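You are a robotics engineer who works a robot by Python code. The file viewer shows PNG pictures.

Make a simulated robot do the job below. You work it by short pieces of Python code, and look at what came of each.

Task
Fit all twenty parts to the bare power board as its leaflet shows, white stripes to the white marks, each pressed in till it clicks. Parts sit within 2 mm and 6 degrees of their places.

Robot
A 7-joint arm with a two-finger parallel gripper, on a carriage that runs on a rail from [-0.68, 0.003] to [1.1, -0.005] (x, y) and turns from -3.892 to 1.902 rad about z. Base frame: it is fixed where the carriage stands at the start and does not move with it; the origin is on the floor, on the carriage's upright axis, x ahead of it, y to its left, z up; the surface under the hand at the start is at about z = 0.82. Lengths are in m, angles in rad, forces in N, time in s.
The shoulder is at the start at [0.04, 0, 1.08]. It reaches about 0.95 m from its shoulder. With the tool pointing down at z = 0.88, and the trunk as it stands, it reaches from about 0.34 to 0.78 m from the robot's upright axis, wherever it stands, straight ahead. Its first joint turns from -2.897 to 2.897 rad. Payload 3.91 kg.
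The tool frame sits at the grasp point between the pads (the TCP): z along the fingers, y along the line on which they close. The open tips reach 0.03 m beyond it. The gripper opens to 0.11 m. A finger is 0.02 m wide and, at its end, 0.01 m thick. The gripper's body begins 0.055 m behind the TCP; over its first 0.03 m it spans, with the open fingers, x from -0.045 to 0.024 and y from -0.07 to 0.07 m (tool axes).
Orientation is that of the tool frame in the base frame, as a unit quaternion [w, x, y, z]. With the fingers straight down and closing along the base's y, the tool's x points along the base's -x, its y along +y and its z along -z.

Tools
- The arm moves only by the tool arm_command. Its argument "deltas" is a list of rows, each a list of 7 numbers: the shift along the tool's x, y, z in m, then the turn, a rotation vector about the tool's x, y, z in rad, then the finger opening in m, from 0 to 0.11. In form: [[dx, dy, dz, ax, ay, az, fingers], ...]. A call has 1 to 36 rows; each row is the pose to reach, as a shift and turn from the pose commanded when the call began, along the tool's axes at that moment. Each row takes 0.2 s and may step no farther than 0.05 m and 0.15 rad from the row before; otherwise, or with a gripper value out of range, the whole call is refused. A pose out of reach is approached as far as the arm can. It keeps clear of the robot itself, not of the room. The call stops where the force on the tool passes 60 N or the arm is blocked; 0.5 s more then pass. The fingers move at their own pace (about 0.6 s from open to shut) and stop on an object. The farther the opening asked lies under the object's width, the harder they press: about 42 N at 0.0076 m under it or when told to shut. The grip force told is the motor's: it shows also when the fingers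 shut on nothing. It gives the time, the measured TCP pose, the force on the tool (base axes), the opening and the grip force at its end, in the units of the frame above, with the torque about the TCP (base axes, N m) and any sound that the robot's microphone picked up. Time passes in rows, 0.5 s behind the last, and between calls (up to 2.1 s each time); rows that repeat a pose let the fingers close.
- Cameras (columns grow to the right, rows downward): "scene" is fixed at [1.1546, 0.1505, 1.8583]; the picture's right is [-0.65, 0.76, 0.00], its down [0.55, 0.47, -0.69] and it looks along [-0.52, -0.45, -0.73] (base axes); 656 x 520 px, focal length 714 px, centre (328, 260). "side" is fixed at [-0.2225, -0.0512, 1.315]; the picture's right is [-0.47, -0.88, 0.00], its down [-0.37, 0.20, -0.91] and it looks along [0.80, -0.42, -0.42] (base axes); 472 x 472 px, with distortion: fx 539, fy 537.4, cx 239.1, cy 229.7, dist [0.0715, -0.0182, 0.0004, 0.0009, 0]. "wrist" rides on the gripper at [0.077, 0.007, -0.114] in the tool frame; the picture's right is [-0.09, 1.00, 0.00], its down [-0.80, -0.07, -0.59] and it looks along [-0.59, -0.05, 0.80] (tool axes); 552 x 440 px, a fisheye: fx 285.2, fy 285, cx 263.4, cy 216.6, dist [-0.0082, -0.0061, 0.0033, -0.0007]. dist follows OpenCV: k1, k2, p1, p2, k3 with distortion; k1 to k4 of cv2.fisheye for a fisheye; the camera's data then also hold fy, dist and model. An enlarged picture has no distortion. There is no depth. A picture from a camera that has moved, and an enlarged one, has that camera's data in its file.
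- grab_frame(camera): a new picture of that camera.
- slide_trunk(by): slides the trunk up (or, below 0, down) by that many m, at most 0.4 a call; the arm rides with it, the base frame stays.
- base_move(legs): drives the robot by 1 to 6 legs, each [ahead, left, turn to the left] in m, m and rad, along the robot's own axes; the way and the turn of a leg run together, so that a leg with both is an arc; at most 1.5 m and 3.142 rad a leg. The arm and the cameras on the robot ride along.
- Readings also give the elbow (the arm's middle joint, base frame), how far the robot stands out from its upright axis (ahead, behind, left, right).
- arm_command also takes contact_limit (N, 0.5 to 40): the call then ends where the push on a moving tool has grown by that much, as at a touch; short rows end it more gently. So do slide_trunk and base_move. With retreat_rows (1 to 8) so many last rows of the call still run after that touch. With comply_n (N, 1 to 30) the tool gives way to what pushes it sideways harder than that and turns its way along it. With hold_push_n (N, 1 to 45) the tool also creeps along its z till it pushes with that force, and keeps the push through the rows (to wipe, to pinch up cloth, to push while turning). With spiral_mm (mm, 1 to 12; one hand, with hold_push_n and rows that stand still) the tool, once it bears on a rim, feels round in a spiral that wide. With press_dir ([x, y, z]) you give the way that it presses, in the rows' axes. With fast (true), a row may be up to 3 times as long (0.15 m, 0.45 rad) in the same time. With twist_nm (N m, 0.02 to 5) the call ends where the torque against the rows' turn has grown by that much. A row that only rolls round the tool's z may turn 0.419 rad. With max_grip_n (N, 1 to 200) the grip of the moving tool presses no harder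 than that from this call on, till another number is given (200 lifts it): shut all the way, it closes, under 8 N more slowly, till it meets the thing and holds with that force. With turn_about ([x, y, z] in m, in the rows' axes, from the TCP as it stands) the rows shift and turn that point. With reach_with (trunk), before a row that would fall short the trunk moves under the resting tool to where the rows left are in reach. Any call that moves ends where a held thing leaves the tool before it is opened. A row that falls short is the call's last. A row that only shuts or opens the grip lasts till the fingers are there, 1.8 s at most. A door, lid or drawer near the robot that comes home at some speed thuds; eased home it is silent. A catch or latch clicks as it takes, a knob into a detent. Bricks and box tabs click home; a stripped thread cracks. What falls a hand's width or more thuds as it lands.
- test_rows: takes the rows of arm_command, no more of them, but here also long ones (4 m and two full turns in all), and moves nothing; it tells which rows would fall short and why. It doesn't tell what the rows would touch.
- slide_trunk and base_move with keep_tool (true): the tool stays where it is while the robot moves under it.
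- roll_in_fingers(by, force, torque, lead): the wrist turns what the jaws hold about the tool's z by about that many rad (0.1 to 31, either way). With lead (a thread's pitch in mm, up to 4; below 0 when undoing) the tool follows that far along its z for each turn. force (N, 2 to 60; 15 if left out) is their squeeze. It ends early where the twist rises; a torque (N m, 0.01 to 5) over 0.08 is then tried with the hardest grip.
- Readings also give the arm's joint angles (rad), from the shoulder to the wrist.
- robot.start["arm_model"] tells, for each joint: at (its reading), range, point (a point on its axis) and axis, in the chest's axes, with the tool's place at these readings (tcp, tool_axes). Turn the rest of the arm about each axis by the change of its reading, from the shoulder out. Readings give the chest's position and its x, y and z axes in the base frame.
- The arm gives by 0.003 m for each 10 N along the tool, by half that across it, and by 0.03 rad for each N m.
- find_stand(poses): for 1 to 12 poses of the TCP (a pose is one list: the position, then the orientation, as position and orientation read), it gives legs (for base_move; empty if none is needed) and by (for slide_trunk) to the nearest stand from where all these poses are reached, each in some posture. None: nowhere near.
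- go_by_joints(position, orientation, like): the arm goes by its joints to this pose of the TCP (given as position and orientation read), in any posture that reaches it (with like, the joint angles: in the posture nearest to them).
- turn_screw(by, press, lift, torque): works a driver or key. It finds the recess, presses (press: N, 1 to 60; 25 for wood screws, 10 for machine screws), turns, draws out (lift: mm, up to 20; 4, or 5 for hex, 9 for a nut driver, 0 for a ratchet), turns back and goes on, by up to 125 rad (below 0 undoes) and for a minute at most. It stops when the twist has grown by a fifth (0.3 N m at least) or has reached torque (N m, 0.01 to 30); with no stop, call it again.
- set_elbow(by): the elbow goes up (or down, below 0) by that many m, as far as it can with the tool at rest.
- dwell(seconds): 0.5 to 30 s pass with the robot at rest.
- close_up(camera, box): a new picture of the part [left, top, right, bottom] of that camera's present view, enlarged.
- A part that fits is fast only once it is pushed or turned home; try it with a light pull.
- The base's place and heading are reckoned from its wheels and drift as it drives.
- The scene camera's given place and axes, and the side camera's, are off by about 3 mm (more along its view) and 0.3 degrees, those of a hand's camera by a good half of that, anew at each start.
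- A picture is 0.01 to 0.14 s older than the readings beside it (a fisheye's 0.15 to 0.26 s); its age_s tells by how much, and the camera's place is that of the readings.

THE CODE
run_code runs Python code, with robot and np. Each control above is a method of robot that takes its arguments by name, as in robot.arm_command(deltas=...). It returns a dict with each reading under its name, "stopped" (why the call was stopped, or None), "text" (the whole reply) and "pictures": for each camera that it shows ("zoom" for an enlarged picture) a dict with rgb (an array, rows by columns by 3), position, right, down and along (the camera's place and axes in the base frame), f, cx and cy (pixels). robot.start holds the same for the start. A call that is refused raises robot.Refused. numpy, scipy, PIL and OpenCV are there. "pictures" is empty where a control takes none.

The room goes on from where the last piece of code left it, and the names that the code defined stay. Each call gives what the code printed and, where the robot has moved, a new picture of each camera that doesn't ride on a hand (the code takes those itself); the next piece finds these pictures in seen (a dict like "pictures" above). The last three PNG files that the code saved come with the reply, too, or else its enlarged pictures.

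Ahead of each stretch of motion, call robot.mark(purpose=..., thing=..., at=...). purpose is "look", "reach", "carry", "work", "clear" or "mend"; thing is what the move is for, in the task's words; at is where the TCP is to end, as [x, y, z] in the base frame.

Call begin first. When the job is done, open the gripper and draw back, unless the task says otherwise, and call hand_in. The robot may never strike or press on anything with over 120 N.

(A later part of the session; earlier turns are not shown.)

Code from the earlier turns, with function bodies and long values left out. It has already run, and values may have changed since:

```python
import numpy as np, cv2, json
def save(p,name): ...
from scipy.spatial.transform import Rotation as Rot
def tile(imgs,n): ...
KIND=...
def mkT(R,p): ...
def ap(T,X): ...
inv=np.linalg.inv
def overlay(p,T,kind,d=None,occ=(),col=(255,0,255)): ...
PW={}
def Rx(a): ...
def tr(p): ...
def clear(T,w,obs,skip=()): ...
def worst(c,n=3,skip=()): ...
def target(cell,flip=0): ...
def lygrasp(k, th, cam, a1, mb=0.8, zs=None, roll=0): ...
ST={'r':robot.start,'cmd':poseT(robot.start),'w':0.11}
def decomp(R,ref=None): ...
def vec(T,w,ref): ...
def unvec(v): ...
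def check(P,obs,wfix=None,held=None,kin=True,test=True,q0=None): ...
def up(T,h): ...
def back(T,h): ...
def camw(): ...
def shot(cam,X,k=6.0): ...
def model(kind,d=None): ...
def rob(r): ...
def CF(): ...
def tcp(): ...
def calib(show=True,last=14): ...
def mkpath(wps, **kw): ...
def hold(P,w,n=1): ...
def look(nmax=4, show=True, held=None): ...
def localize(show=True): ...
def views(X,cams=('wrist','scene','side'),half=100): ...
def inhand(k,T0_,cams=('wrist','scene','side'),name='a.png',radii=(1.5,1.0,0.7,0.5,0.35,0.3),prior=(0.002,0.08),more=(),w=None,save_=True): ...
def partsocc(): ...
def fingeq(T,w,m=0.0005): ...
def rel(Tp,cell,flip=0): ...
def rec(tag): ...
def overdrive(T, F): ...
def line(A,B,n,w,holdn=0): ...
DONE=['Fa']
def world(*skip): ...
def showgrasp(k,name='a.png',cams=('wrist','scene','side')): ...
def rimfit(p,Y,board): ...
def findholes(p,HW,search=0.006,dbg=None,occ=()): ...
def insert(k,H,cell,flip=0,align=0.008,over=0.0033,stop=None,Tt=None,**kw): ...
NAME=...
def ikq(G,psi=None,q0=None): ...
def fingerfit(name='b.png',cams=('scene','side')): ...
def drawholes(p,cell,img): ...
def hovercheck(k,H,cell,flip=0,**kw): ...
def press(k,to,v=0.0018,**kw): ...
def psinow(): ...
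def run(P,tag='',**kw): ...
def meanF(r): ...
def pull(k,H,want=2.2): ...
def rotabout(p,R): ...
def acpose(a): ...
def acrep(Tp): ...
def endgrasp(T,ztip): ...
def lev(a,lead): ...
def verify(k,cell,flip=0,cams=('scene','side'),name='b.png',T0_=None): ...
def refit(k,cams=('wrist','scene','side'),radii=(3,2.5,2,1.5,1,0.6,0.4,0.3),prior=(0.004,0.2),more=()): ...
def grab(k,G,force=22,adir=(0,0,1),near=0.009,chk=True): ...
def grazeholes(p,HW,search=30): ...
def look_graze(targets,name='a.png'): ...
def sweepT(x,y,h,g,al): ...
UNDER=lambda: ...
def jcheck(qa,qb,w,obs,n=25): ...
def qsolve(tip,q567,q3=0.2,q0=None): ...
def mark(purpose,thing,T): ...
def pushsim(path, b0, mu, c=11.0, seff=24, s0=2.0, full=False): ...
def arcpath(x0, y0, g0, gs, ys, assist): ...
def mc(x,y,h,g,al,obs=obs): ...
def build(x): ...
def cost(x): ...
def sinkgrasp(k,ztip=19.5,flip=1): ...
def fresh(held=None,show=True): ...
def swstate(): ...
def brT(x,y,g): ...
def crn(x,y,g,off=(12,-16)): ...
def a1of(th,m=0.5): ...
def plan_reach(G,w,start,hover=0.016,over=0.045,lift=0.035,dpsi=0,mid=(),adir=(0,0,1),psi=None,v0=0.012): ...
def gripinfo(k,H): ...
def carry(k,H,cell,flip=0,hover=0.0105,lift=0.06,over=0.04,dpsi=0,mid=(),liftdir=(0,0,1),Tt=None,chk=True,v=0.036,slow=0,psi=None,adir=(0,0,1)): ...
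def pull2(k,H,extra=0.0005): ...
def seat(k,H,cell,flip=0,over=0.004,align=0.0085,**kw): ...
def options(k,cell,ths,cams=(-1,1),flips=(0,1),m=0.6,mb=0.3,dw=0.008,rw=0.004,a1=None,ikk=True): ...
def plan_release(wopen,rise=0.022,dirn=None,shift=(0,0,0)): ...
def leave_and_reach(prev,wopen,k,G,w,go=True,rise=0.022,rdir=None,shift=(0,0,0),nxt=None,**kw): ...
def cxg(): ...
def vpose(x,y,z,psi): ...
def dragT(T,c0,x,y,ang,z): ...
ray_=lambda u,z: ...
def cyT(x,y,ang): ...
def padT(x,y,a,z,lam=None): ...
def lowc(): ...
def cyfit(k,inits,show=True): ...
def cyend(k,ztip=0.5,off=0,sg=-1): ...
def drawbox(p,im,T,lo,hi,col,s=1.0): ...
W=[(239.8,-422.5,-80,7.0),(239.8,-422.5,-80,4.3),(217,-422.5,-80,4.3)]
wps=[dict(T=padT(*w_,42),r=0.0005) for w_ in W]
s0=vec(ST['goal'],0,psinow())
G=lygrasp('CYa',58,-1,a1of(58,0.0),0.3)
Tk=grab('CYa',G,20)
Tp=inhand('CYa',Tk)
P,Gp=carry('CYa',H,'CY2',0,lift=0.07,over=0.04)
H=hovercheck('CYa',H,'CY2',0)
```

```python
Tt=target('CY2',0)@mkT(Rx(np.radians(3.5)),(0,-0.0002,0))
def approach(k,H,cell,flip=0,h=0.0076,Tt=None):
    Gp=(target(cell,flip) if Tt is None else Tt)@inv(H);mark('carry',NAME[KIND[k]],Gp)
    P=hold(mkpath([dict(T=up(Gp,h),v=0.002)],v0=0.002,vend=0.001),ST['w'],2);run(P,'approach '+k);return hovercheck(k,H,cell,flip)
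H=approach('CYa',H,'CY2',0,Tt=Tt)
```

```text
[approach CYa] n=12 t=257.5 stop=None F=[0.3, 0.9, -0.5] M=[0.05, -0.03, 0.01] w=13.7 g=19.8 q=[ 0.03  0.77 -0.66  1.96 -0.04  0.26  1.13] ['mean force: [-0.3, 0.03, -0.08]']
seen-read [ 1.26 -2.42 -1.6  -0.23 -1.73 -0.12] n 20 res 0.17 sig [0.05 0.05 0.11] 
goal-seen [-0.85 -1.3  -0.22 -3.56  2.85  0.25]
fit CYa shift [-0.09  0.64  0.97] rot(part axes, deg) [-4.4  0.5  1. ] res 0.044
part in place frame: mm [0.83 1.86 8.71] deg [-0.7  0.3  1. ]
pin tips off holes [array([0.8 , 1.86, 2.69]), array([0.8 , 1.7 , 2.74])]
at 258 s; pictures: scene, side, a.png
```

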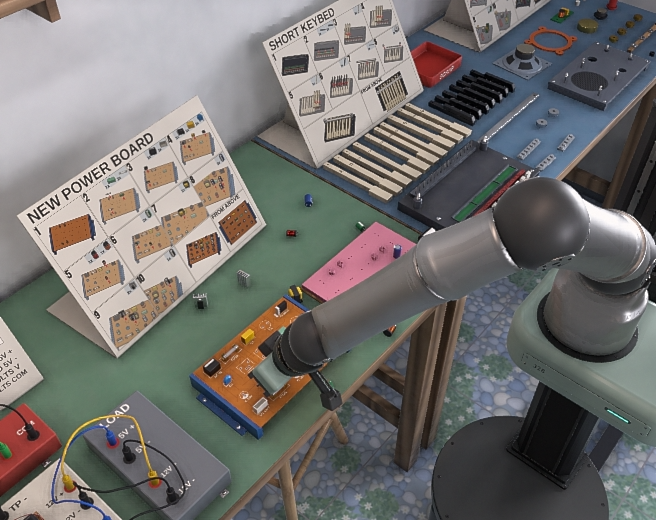

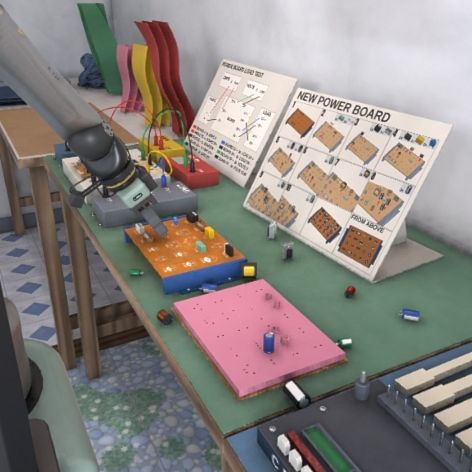

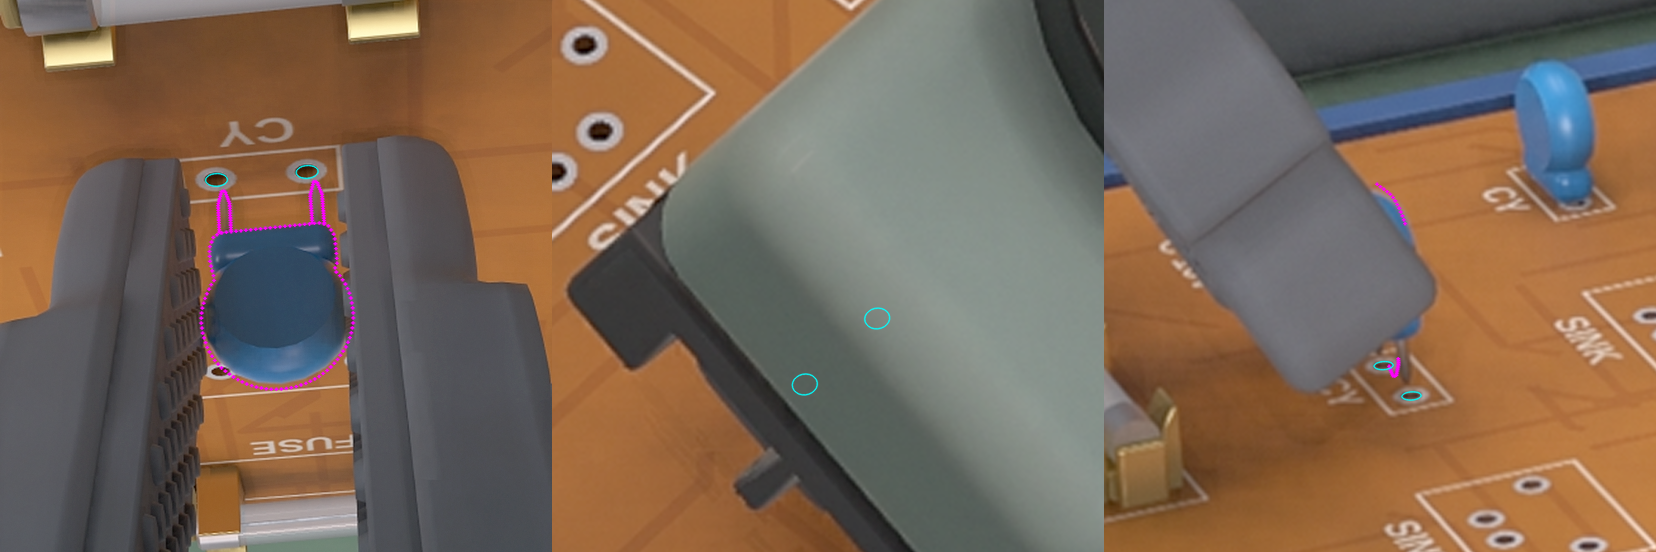

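```python
Tb_=tcp()@H;Tg=mkT(Tb_[:3,:3]@Rot.from_rotvec(np.radians([-4.4,0.5,1.0])).as_matrix().T,Tb_[:3,3]-np.array([-0.09,0.64,0.97])/1000);H=inv(tcp())@Tg;gripinfo('CYa',H);rel(Tg,'CY2',0)
save(tile([drawholes(v,'CY2',overlay(v,Tg,'CY',None,ST['oc'])) for v in ST['vs']],3),'b.png')
def enter(k,H,cell,flip=0,Tt=None,gain=0.85,h=0.0035,lim=2.5):
    # lateral correction, then the pins go into the holes with a light contact stop
    Gp=(target(cell,flip) if Tt is None else Tt)@inv(H);ST['Gp']=Gp;T=tcp();e=ap(T@H,(0,0,-0.003))-ap(Gp@H,(0,0,-0.003));h0=e[2];Gc=tr((e[0]*(1-gain),e[1]*(1-gain),0))@Gp;ST['Gp']=Gc
    psi=psinow();w=ST['w'];hs=[max(h0-0.0012,0.0072),0.0066,0.0052,h] if h0>0.0085 else [h0-0.0004,0.0064,0.005,h]
    P=hold(np.array([vec(up(Gc,z),w,psi) for z in hs]),w,1);mark('carry',NAME[KIND[k]],Gp);return run(P,'enter '+k,contact_limit=lim)
r=enter('CYa',H,'CY2',0,Tt);look(held=('CYa',H));rel(tcp()@H,'CY2',0);vs=views(ap(tcp()@H,(0,0,0.003)));save(tile([v['rgb'] for v in vs],3),'a.png')
```

```text
finger tip corners in part frame [[0.2, 14.1, -1.3], [0.1, -2.6, 9.7]] hand axis [ 0.   -0.55 -0.83]
part in place frame: mm [0.92 1.22 7.74] deg [ 3.7 -0.1 -0. ]
[enter CYa] n=5 t=258.8 stop=stopped in row 4: the force on the tool changed by as much as was asked; the commanded pose now lies on the row's line, as far along as the tool got F=[0.1, 0.6, -0.4] M=[0.04, -0.02, 0.02] w=13.7 g=19.6 q=[ 0.03  0.78 -0.66  1.96 -0.04  0.26  1.13] ["stopped in row 4: the force on the tool changed by as much as was asked; the commanded pose now lies on the row's line, as far along as the tool got"]
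seen-read [ 0.1  -0.88 -2.16 -1.2  -2.34 -0.37] n 17 res 0.16 sig [0.07 0.05 0.12] 
goal-seen [ 0.79 -0.29 -2.38  0.47 -1.31  0.92]
part in place frame: mm [-0.71  0.29  5.89] deg [ 3.5  0.1 -0.1]
at 259 s; pictures: scene, side, b.png, a.png
```

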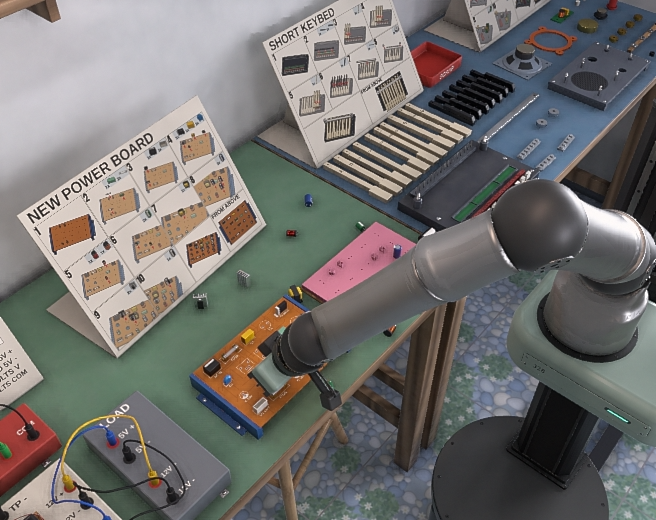

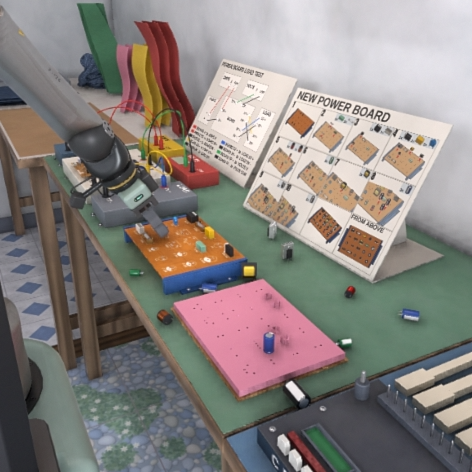

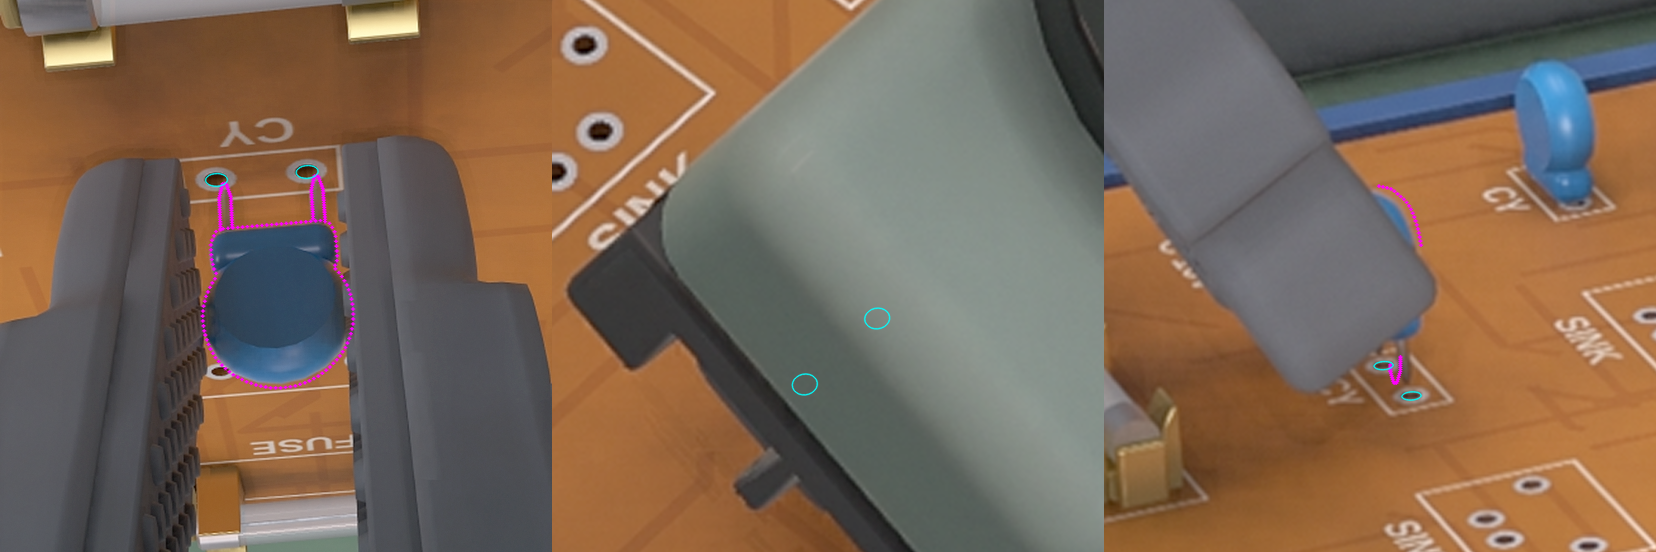

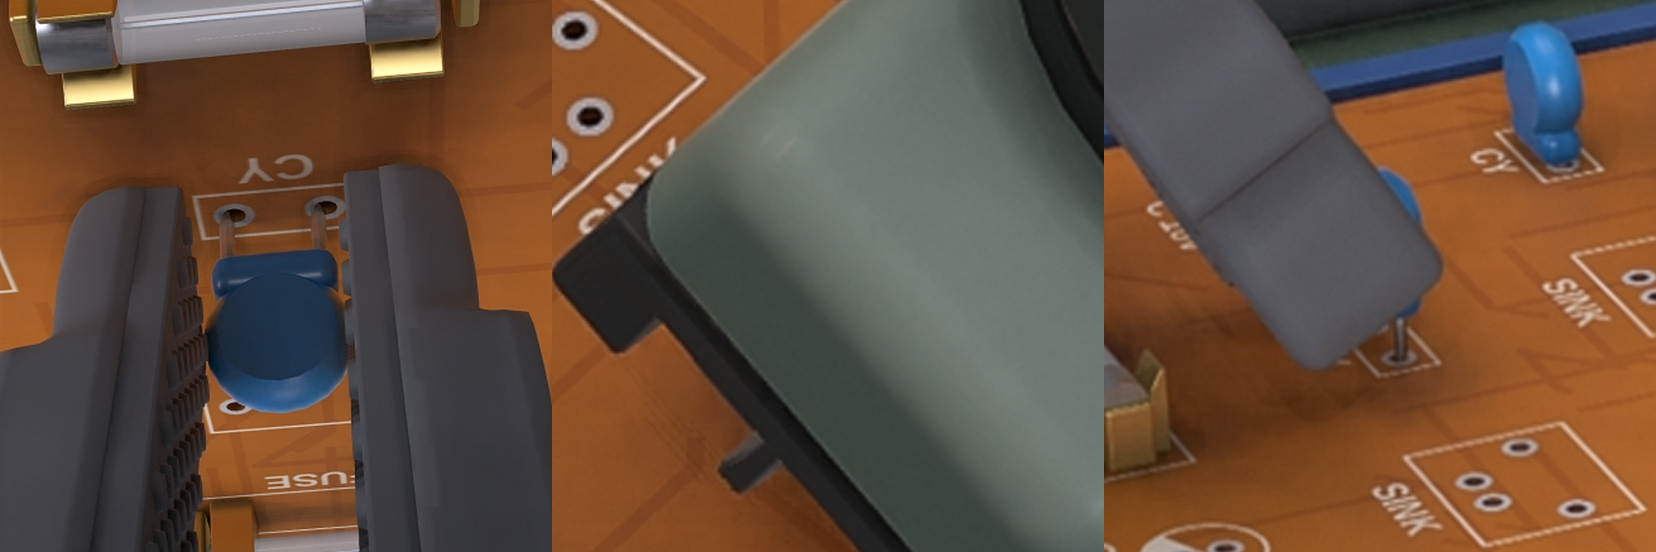

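```python
T=tcp();a=tr((0.0006,0,0.0002))@T
P=hold(np.vstack([line(T,a,1,0.0),line(a,up(a,-0.003),2,0.0)]),0.0,1);mark('carry','blue disc capacitor',ST['Gp']);r=run(P,'enter CYa',base=T,contact_limit=5)
if not r['stopped']:
    cmd=ST['goal'];mark('work','blue disc capacitor',ST['Gp']);r=run(line(cmd,up(cmd,-0.0031-0.0035),4,0.0,2),'press CYa',base=cmd)
    if 'snap' in r['text']: r=pull2('CYa',H)
look(held=('CYa',H));rel(tcp()@H,'CY2',0);vs=views(ap(tcp()@H,(0,0,0.003)));save(tile([v['rgb'] for v in vs],3),'a.png')
```

```text
[enter CYa] n=4 t=260.2 stop=stopped in row 4: the force on the tool changed by as much as was asked; the commanded pose now lies on the row's line, as far along as the tool got F=[0.6, -0.8, -0.4] M=[-0.04, 0.02, 0.01] w=13.7 g=19.7 q=[ 0.02  0.78 -0.67  1.96 -0.04  0.26  1.14] ["stopped in row 4: the force on the tool changed by as much as was asked; the commanded pose now lies on the row's line, as far along as the tool got"]
seen-read [ 0.1  -1.33 -2.84 -2.36  0.98  0.98] n 18 res 0.12 sig [0.06 0.05 0.11] 
goal-seen [-0.27 -0.26 -1.7   6.23  1.29  0.31]
part in place frame: mm [0.2  0.36 4.92] deg [ 3.1 -0.  -0.1]
at 260 s; pictures: scene, side, a.png
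```

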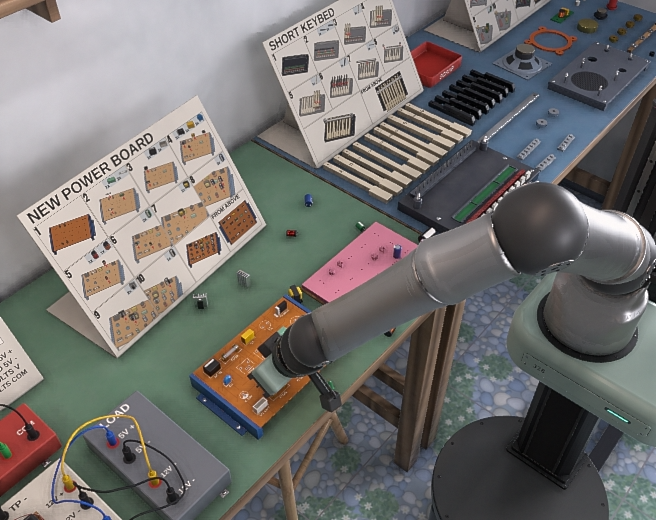

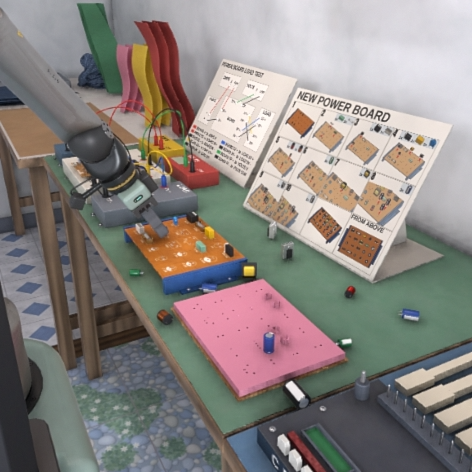

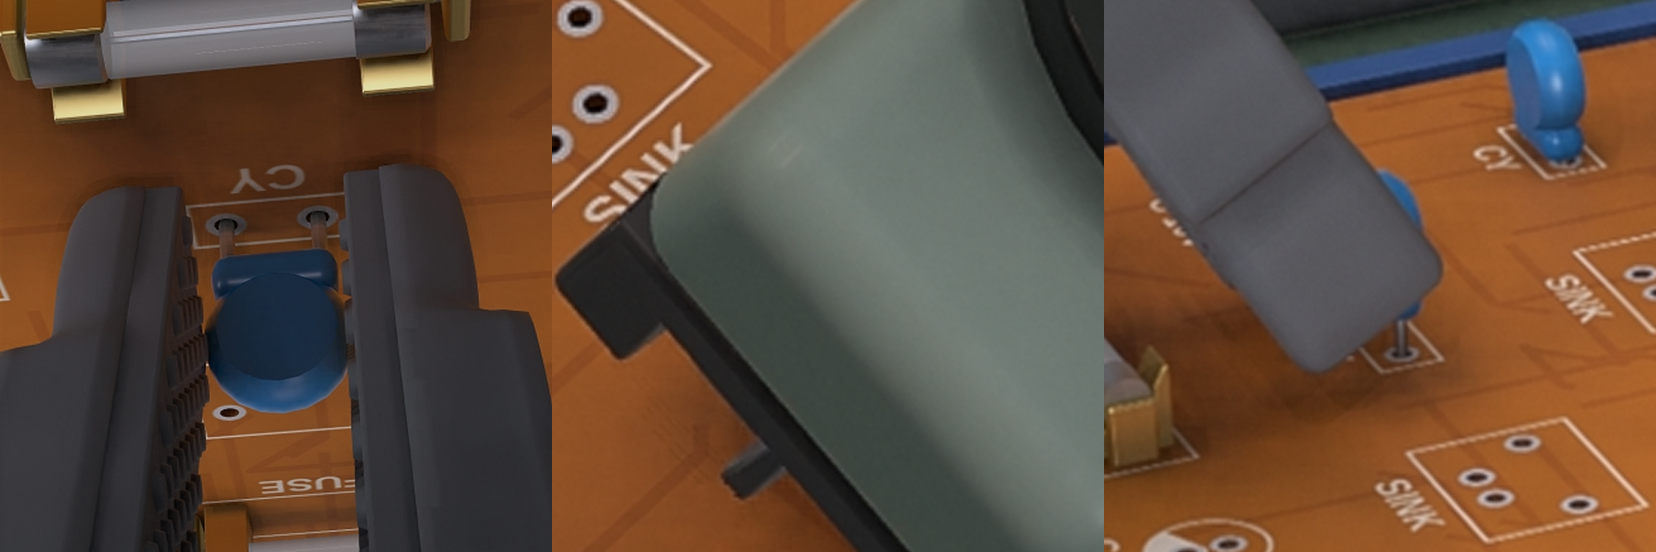

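```python
T=tcp();e=tr((-0.0001,-0.0003,-0.0049-0.0035))@T;mark('work','blue disc capacitor',ST['Gp']);r=run(line(T,e,5,0.0,2),'press CYa',base=T)
if 'snap' in r['text']: r=pull2('CYa',H)
look(held=('CYa',H));rel(tcp()@H,'CY2',0);vs=views(ap(tcp()@H,(0,0,0.003)));save(tile([v['rgb'] for v in vs],3),'a.png')
```

```text
[press CYa] n=7 t=261.7 stop=None F=[-0.8, 1.5, 7.3] M=[-0.12, 0.08, -0.01] w=13.7 g=20.6 q=[ 0.02  0.8  -0.67  1.96 -0.03  0.25  1.14] ['mean force: [-1.26, 0.58, 7.84]', 'heard: snap']
pressed 3.9 mm past, 7.8 N -> rise 3.9
[pull CYa] n=5 t=262.8 stop=None F=[2.4, 2.0, -2.5] M=[0.11, -0.05, 0.01] w=13.7 g=20.0 q=[ 0.03  0.79 -0.66  1.96 -0.03  0.25  1.13] ['mean force: [2.01, 1.38, -2.63]']
seen-read [-0.29 -2.18 -1.23 -1.33 -2.28  1.52] n 21 res 0.18 sig [0.05 0.04 0.1 ] 
goal-seen [-0.45 -0.14 -0.21 -4.39  1.31 -1.77]
part in place frame: mm [0.62 0.34 0.55] deg [ 3.4 -0.1  0. ]
at 263 s; pictures: scene, side, a.png
```

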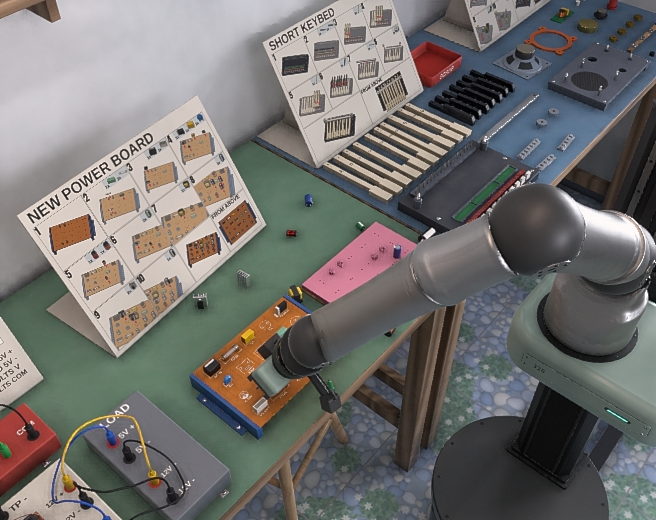

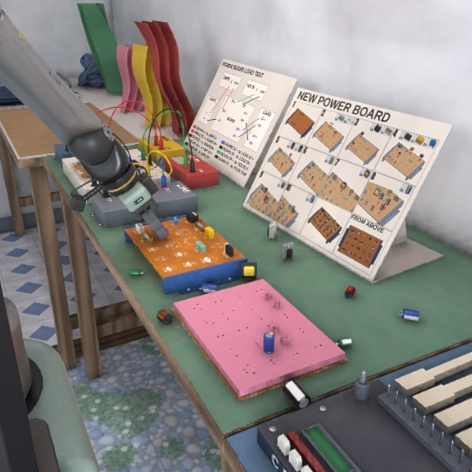

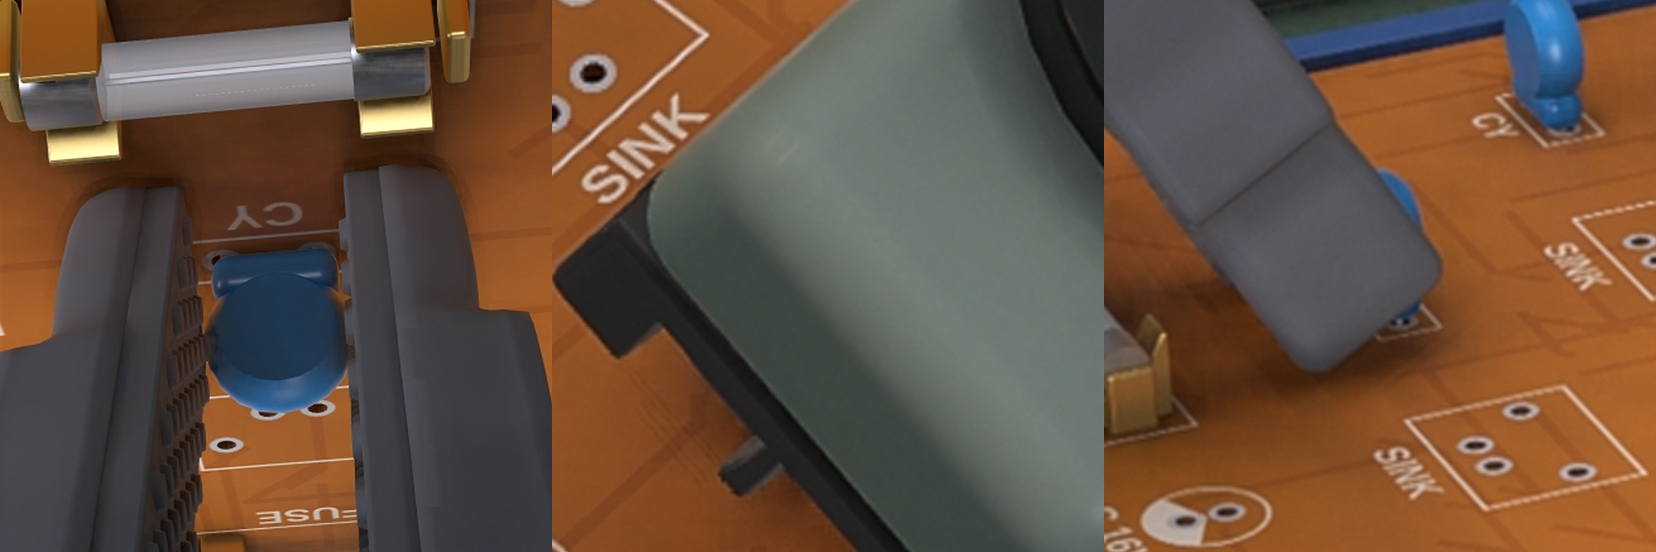

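```python
PW['CYa']=target('CY2',0);DONE.append('CYa')
def carry(k,H,cell,flip=0,hover=0.0105,lift=0.06,over=0.04,dpsi=0,mid=(),liftdir=(0,0,1),Tt=None,chk=True,v=0.036,slow=0,psi=None,adir=(0,0,1)):
    Gp=(target(cell,flip) if Tt is None else Tt)@inv(H);T=tcp();psi=decomp(Gp[:3,:3],psinow()+dpsi if psi is None else psi)[2];ld=np.array(liftdir,float)
    wps=([dict(T=tr(ld*slow)@T,r=0.001,v=0.004)] if slow else [])+[dict(T=tr(ld*lift)@T,r=lift*0.6)]+list(mid)+[dict(T=tr(np.array(adir)*over)@up(Gp,hover),psi=psi,r=over*0.7),dict(T=up(Gp,hover+0.004),v=0.014,r=0.001),dict(T=up(Gp,hover),v=0.0017)]
    P=mkpath(wps,vend=0.001,v0=0.003,v=v);P=hold(P,P[-1,6],3)
    if chk: check(P,world(),wfix=ST['r']['gripper_width'],held=(k,H))
    return P,Gp
options('L1','L1',(38,44),mb=3.8,dw=0.006)
```

```text
38 -1 pick ['foambase:0.3', 'foam:0.4', 'rail*:30.1', 'under*:32.3'] psi 0.22 e0.0 m0.36 j4 [ 0.56  0.68 -0.15  2.2  -0.6   0.8  -0.37]
      flip 0 axis [-0.2   0.77 -0.61] ['CX:7.2', 'BR:8.2', 'leaflet*:8.4', 'Sb*:15.7'] psi 1.83
      flip 1 axis [ 0.2  -0.77 -0.61] ['R:3.9', 'BR:6.7', 'CX:9.3', 'board*:26.7'] psi -1.31
38 1 pick ['foambase:0.3', 'foam:0.4', 'rail*:30.1', 'under*:32.3'] psi -2.92 e0.0 m0.36 j4 [ 0.1   0.82 -0.68  2.2  -0.07  0.68  2.27]
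      flip 0 axis [-0.2   0.77 -0.61] ['CX:7.2', 'BR:8.2', 'R:23.7', 'leaflet*:29.6'] psi -1.31
      flip 1 axis [ 0.2  -0.77 -0.61] ['R:3.9', 'BR:6.7', 'CX:9.3', 'board*:25.7'] psi 1.83
44 -1 pick ['foambase:0.3', 'foam:0.6', 'rail*:23.1', 'under*:25.3'] psi 0.22 e0.0 m0.41 j4 [ 0.52  0.73 -0.15  2.16 -0.62  0.89 -0.33]
      flip 0 axis [-0.19  0.7  -0.69] ['CX:7.2', 'BR:8.2', 'leaflet*:19.8', 'R:23.5'] psi 1.83
      flip 1 axis [ 0.19 -0.7  -0.69] ['R:5.3', 'BR:6.7', 'CX:9.3', 'table:30.4'] psi -1.31
44 1 pick ['foambase:0.3', 'foam:0.6', 'rail*:23.1', 'under*:25.3'] psi -2.92 e0.0 m0.41 j4 [ 0.04  0.9  -0.72  2.16 -0.06  0.75  2.29]
      flip 0 axis [-0.19  0.7  -0.69] ['CX:7.2', 'BR:8.2', 'R:23.5', 'table:30.4'] psi -1.31
      flip 1 axis [ 0.19 -0.7  -0.69] ['R:5.3', 'BR:6.7', 'CX:9.3', 'table:30.4'] psi 1.83
at 263 s; pictures: none, as the robot has not moved
```

```python
for roll in(-15,-8,8,15):
    for mb in(4,6.3):
        G=lygrasp('L1',44,1,a1of(44,0.8),mb,roll=roll);Gp=target('L1',0)@inv(PW['L1'])@G
        print(roll,mb,worst(clear(G,0.024,world('L1')),4),'|',Gp[:3,2].round(2),worst(clear(Gp,0.023,world('L1')),5))
```

```text
-15 4 ['table:-1.8', 'foam:2.4', 'foambase:6.0', 'rail*:35.7'] | [-0.    0.72 -0.69] ['under:0.7', 'board:0.7', 'BR:8.2', 'CX:9.2', 'R:28.2']
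-15 6.3 ['table:0.4', 'foam:2.9', 'foambase:8.3', 'rail*:38.0'] | [-0.    0.72 -0.69] ['under:0.7', 'board:0.7', 'BR:8.2', 'CX:9.1', 'table:30.6']
-8 4 ['table:0.8', 'foam:1.8', 'foambase:3.6', 'rail*:29.8'] | [-0.09  0.72 -0.69] ['under:0.7', 'board:0.7', 'BR:7.8', 'CX:8.2', 'R:26.4']
-8 6.3 ['foam:2.3', 'table:3.1', 'foambase:5.8', 'rail*:32.1'] | [-0.09  0.72 -0.69] ['under:0.7', 'board:0.7', 'BR:8.0', 'CX:8.2', 'R:28.7']
8 4 ['foambase:-0.7', 'foam:-0.5', 'table:0.8', 'rail*:15.5'] | [-0.28  0.67 -0.69] ['under:0.7', 'board:0.7', 'CX:4.4', 'BR:8.2', 'R:20.7']
8 6.3 ['foambase:-0.4', 'foam:-0.4', 'table:3.1', 'rail*:17.8'] | [-0.28  0.67 -0.69] ['under:0.7', 'board:0.7', 'CX:4.4', 'BR:9.6', 'R:22.9']
15 4 ['foam:-1.9', 'table:-1.9', 'foambase:-0.9', 'rail*:8.7'] | [-0.36  0.63 -0.69] ['under:0.7', 'board:0.7', 'CX:2.1', 'BR:9.7', 'R:18.1']
15 6.3 ['foam:-1.3', 'foambase:-0.9', 'table:0.4', 'rail*:10.6'] | [-0.36  0.63 -0.69] ['under:0.7', 'board:0.7', 'CX:2.1', 'BR:11.6', 'R:20.3']
at 263 s; pictures: none, as the robot has not moved
```

```python
def plan_reach(G,w,start,hover=0.016,over=0.045,lift=0.035,dpsi=0,mid=(),adir=(0,0,1),psi=None,v0=0.012):
    adir=np.array(adir,float);S=unvec(start);psi=decomp(G[:3,:3],start[5]+dpsi if psi is None else psi)[2]
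    wps=([dict(T=up(S,lift),r=lift*0.8,w=start[6])] if lift else [])+[dict(m,w=m.get('w',w)) for m in mid]+[dict(T=up(tr(adir*hover)@G,over),psi=psi,w=w,r=over*0.7),dict(T=tr(adir*(hover+0.004))@G,v=0.016,r=0.001),dict(T=tr(adir*hover)@G,v=0.002)]
    P=mkpath(wps,start=start,v0=v0,vend=0.0012);return hold(P,w,3)
gL1=lambda:lygrasp('L1',44,1,a1of(44,1.2),4.8,roll=-8)
G=gL1();P1,P2=leave_and_reach('CYa',0.024,'L1',G,0.024,go=False,shift=(0,0,-0.0007),hover=0.019,lift=0.02,over=0.035)
```

```text
26 rows; under:-0.9@0 board:-0.9@0 L1:8.7@22 clip:10.1@0 DC:12.0@0 Fb:13.2@0 foam:13.5@22
  ik err 0.0 margin 0.33 joint/row (np.int64(4), 18) [-0.16  0.94 -0.9   2.23  0.07  0.7   2.25]
  test: every row is in reach
21 rows; L1:8.7@17 foam:13.5@17 table:20.6@17 foambase:23.1@17 rail:30.4@10 Fb:32.0@3 under:32.9@10
at 263 s; pictures: scene, side
```

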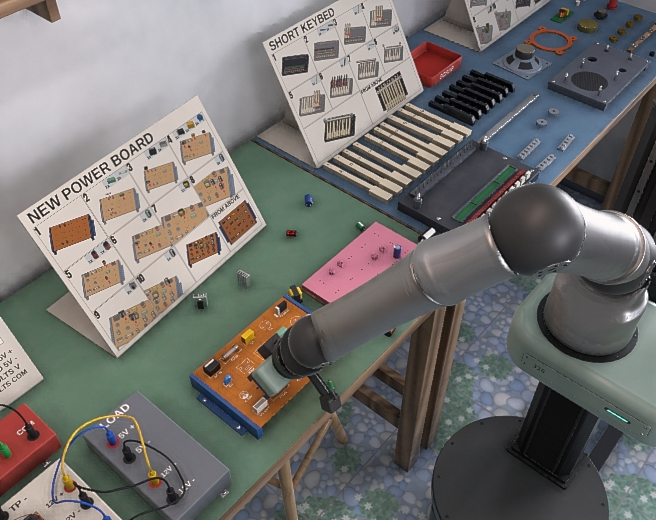

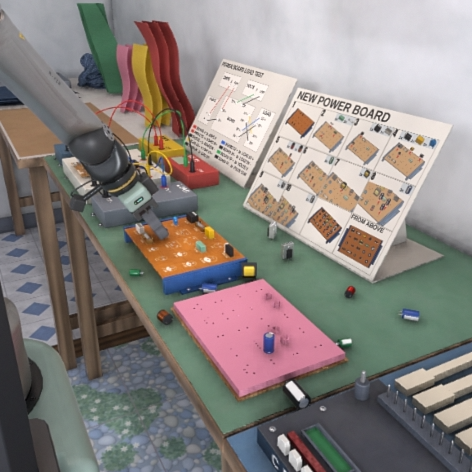

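```python
leave_and_reach('CYa',0.024,'L1',G,0.024,shift=(0,0,-0.0001),hover=0.019,lift=0.02,over=0.035);Tv,ims=verify('CYa','CY2',0)
```

```text
26 rows; under:-0.3@0 board:-0.3@0 L1:8.7@22 clip:10.3@0 DC:12.3@0 Fb:13.5@0 foam:13.5@22
  ik err 0.0 margin 0.33 joint/row (np.int64(4), 18) [-0.16  0.94 -0.9   2.23  0.07  0.7   2.25]
  test: every row is in reach
21 rows; L1:8.7@17 foam:13.5@17 table:20.6@17 foambase:23.1@17 rail:30.6@10 Fb:32.5@3 under:33.0@10
[release] n=5 t=264.9 stop=None F=[-0.1, -0.2, 0.0] M=[0.01, -0.01, 0.0] w=23.7 g=0.1 q=[ 0.02  0.75 -0.68  1.96 -0.04  0.29  1.12] []
[to L1] n=21 t=269.2 stop=None F=[-0.4, 0.2, -0.5] M=[0.02, 0.0, -0.03] w=23.7 g=0.0 q=[-0.26  1.06 -1.03  2.23  0.31  0.72  2.03] ['mean force: [-0.2, -0.02, -0.09]']
seen-read [-0.89 -1.28 -0.93  0.24  1.48  0.53] n 20 res 0.13 sig [0.07 0.1  0.12] 
goal-seen [ 0.26  0.84 -0.11  1.09  0.29 -4.15]
part in place frame: mm [0.34 0.05 0.02] deg [ 2.3 -0.2 -1. ]
at 269 s; pictures: scene, side, a.png, b.png
```

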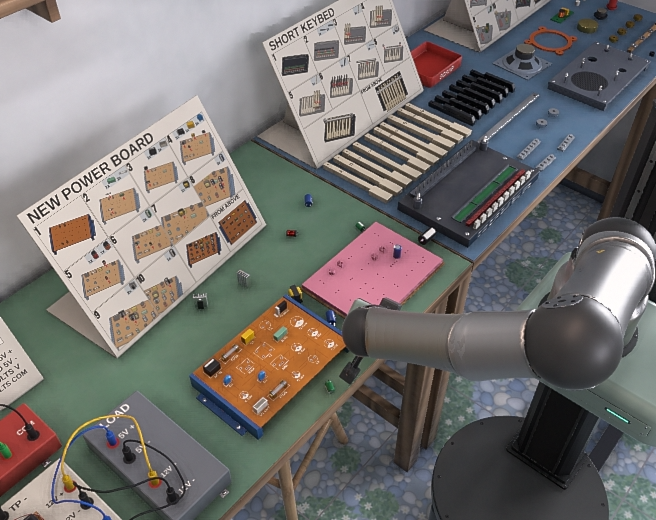

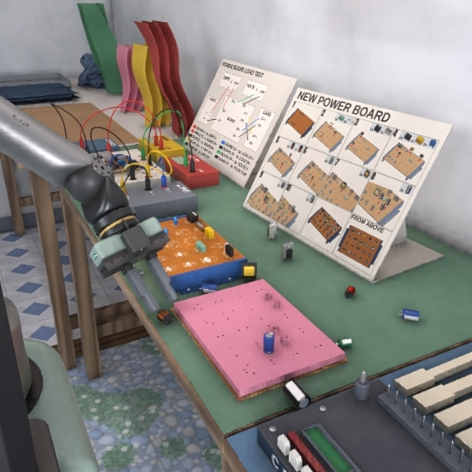

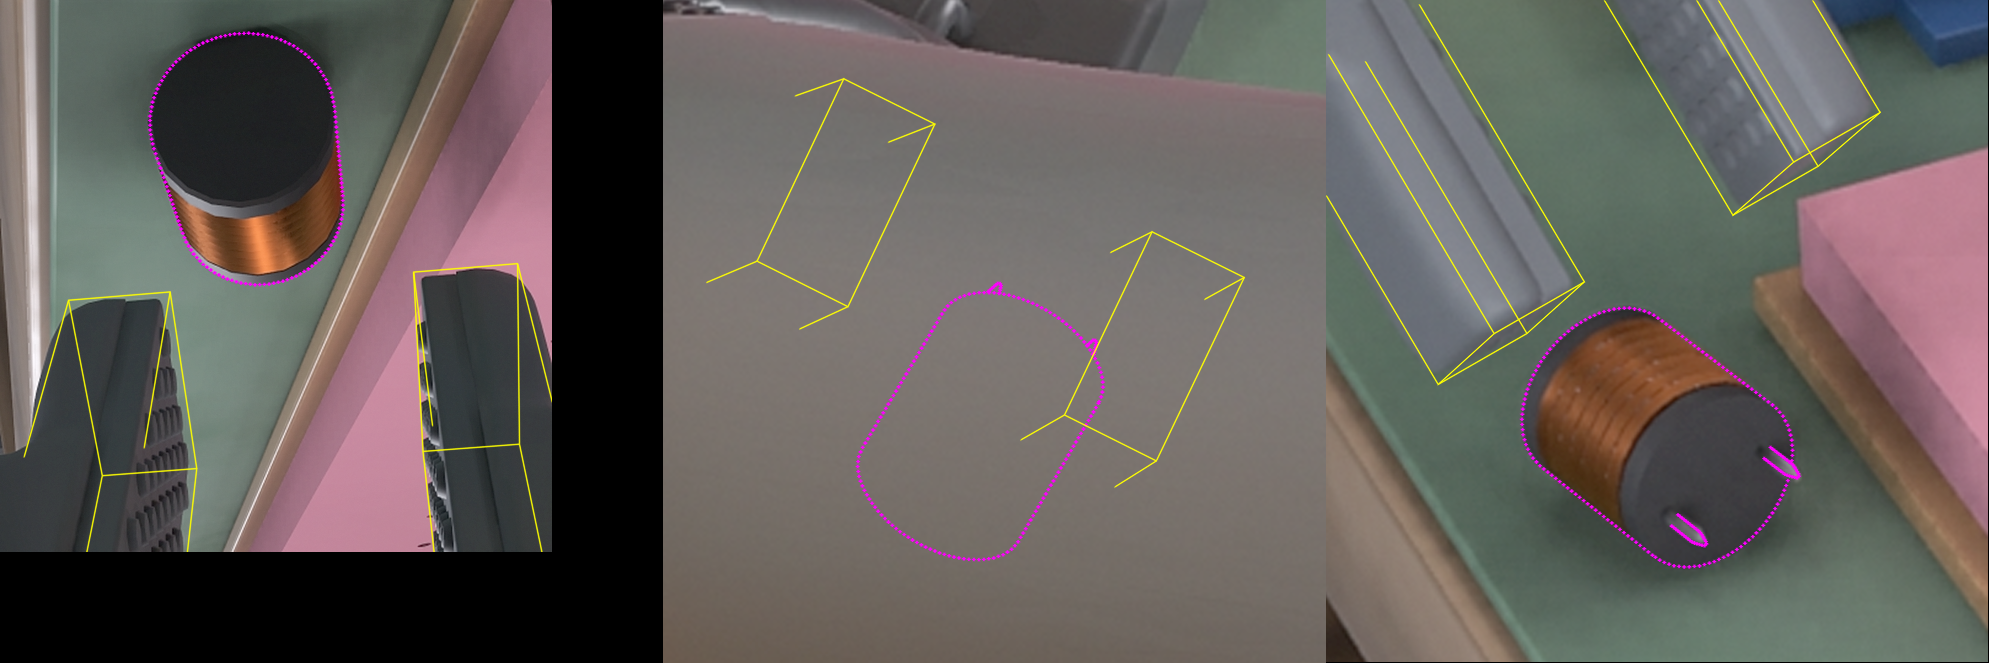

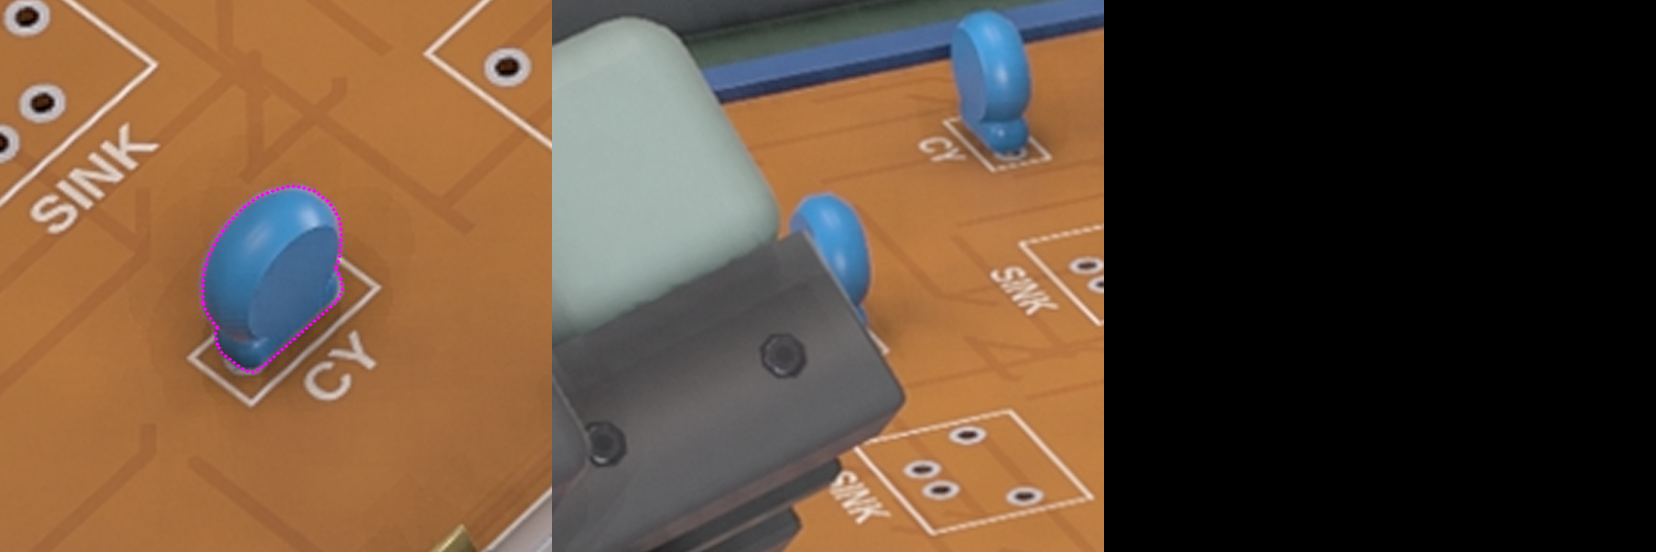

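```python
refit('L1',cams=('wrist','side'),radii=(1,0.6,0.4,0.3));G=gL1();Tk=grab('L1',G,22);Tp=inhand('L1',Tk,cams=('wrist','side'));H=inv(tcp())@Tp;gripinfo('L1',H)
print((target('L1',0)@inv(H))[:3,2]);P,Gp=carry('L1',H,'L1',0,lift=0.075,over=0.035)
```

```text
refit L1 [ 0.05  0.01 -0.  ] [-1.1 -0.   0.2] 0.041
5 rows; table:1.6@3 foam:2.1@3 foambase:4.4@3 rail*:30.6@3 under*:33.3@3 board*:33.3@3 Gb*:37.0@3
[grip L1] n=6 t=271.0 stop=None F=[-0.2, -0.2, 0.5] M=[0.0, 0.0, 0.0] w=16.6 g=20.3 q=[-0.24  1.09 -0.99  2.22  0.34  0.7   2.04] ['mean force: [-0.37, 0.24, -0.34]']
seen-read [-1.71 -1.88 -0.96 -0.82  1.55  1.79] n 9 res 0.15 sig [0.11 0.18 0.19] 
goal-seen [-1.11  0.01 -0.32  1.05 -0.28  4.38]
fit L1 shift [ 0.32 -0.01  0.24] rot(part axes, deg) [ 0.4  0.  -0.3] res 0.048
finger tip corners in part frame [[-0.4, 3.9, 16.3], [1.6, -9.8, 1.9]] hand axis [-0.11  0.71 -0.69]
[-0.1094  0.7131 -0.6924]
27 rows; held-under:4.5@23 held-board:4.5@23 foam:6.7@0 held-table:8.6@0 table:10.9@0 CX:11.1@23 under:12.3@23
  ik err 0.0 margin 0.12 joint/row (np.int64(6), 19) [1.1  1.26 0.12 0.79 0.17 1.86 0.38]
  test: every row is in reach
at 271 s; pictures: scene, side, a.png
```

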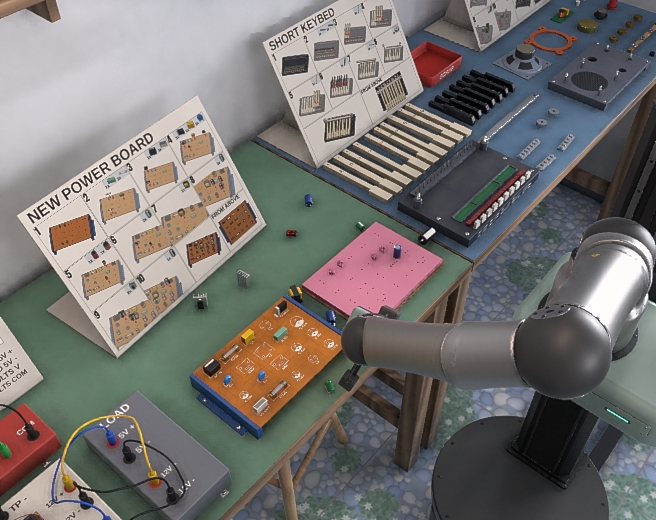

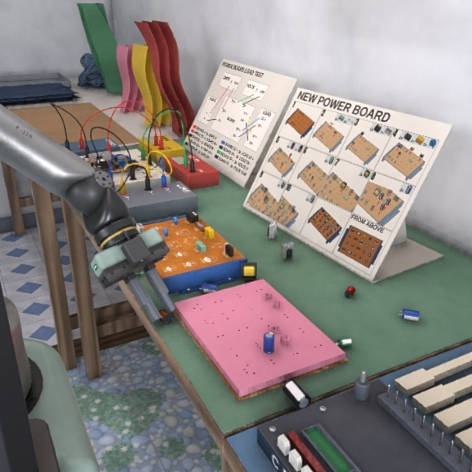

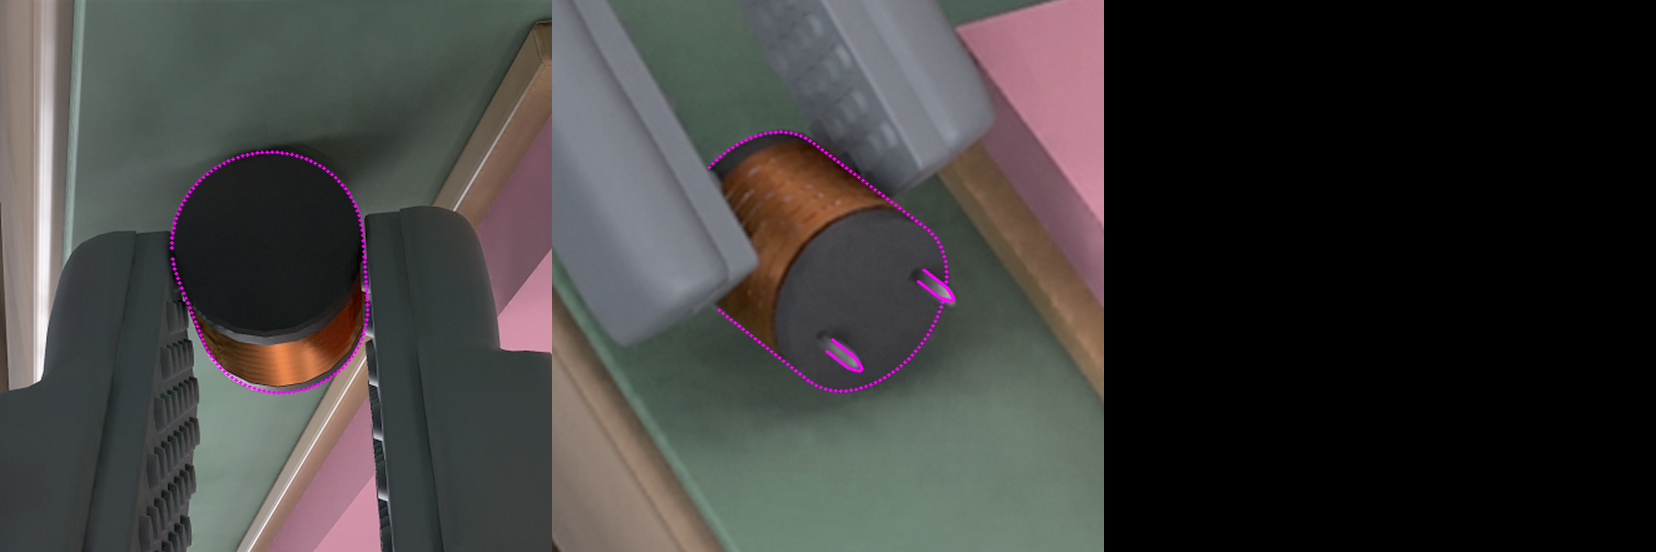

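```python
mark('carry','orange coil',Gp);r=run(P,'carry L1');H0=H.copy();H=hovercheck('L1',H,'L1',0,prior=(0.001,0.04));gripinfo('L1',H)
```

```text
[carry L1] n=27 t=276.5 stop=None F=[-0.6, 0.4, -0.2] M=[-0.02, -0.02, 0.01] w=16.6 g=20.2 q=[ 0.97  1.26 -0.25  0.8   0.45  1.9   0.24] ['mean force: [-0.1, -0.07, -0.48]']
seen-read [-0.53 -0.22 -1.41 -4.86  5.07 -1.08] n 45 res 0.16 sig [0.07 0.05 0.08] 
goal-seen [ 0.92 -0.04  1.35 -2.02 -8.14  0.57]
fit L1 shift [-0.07 -0.08  0.27] rot(part axes, deg) [0.1 0.4 1.8] res 0.049
part in place frame: mm [-1.22  0.02  9.5 ] deg [0.2 0.9 1.7]
pin tips off holes [array([-1.31,  0.21,  3.42]), array([-1.31, -0.13,  3.58])]
finger tip corners in part frame [[-0.3, 4.0, 16.1], [1.3, -9.8, 1.7]] hand axis [-0.09  0.71 -0.69]
at 277 s; pictures: scene, side, a.png
```

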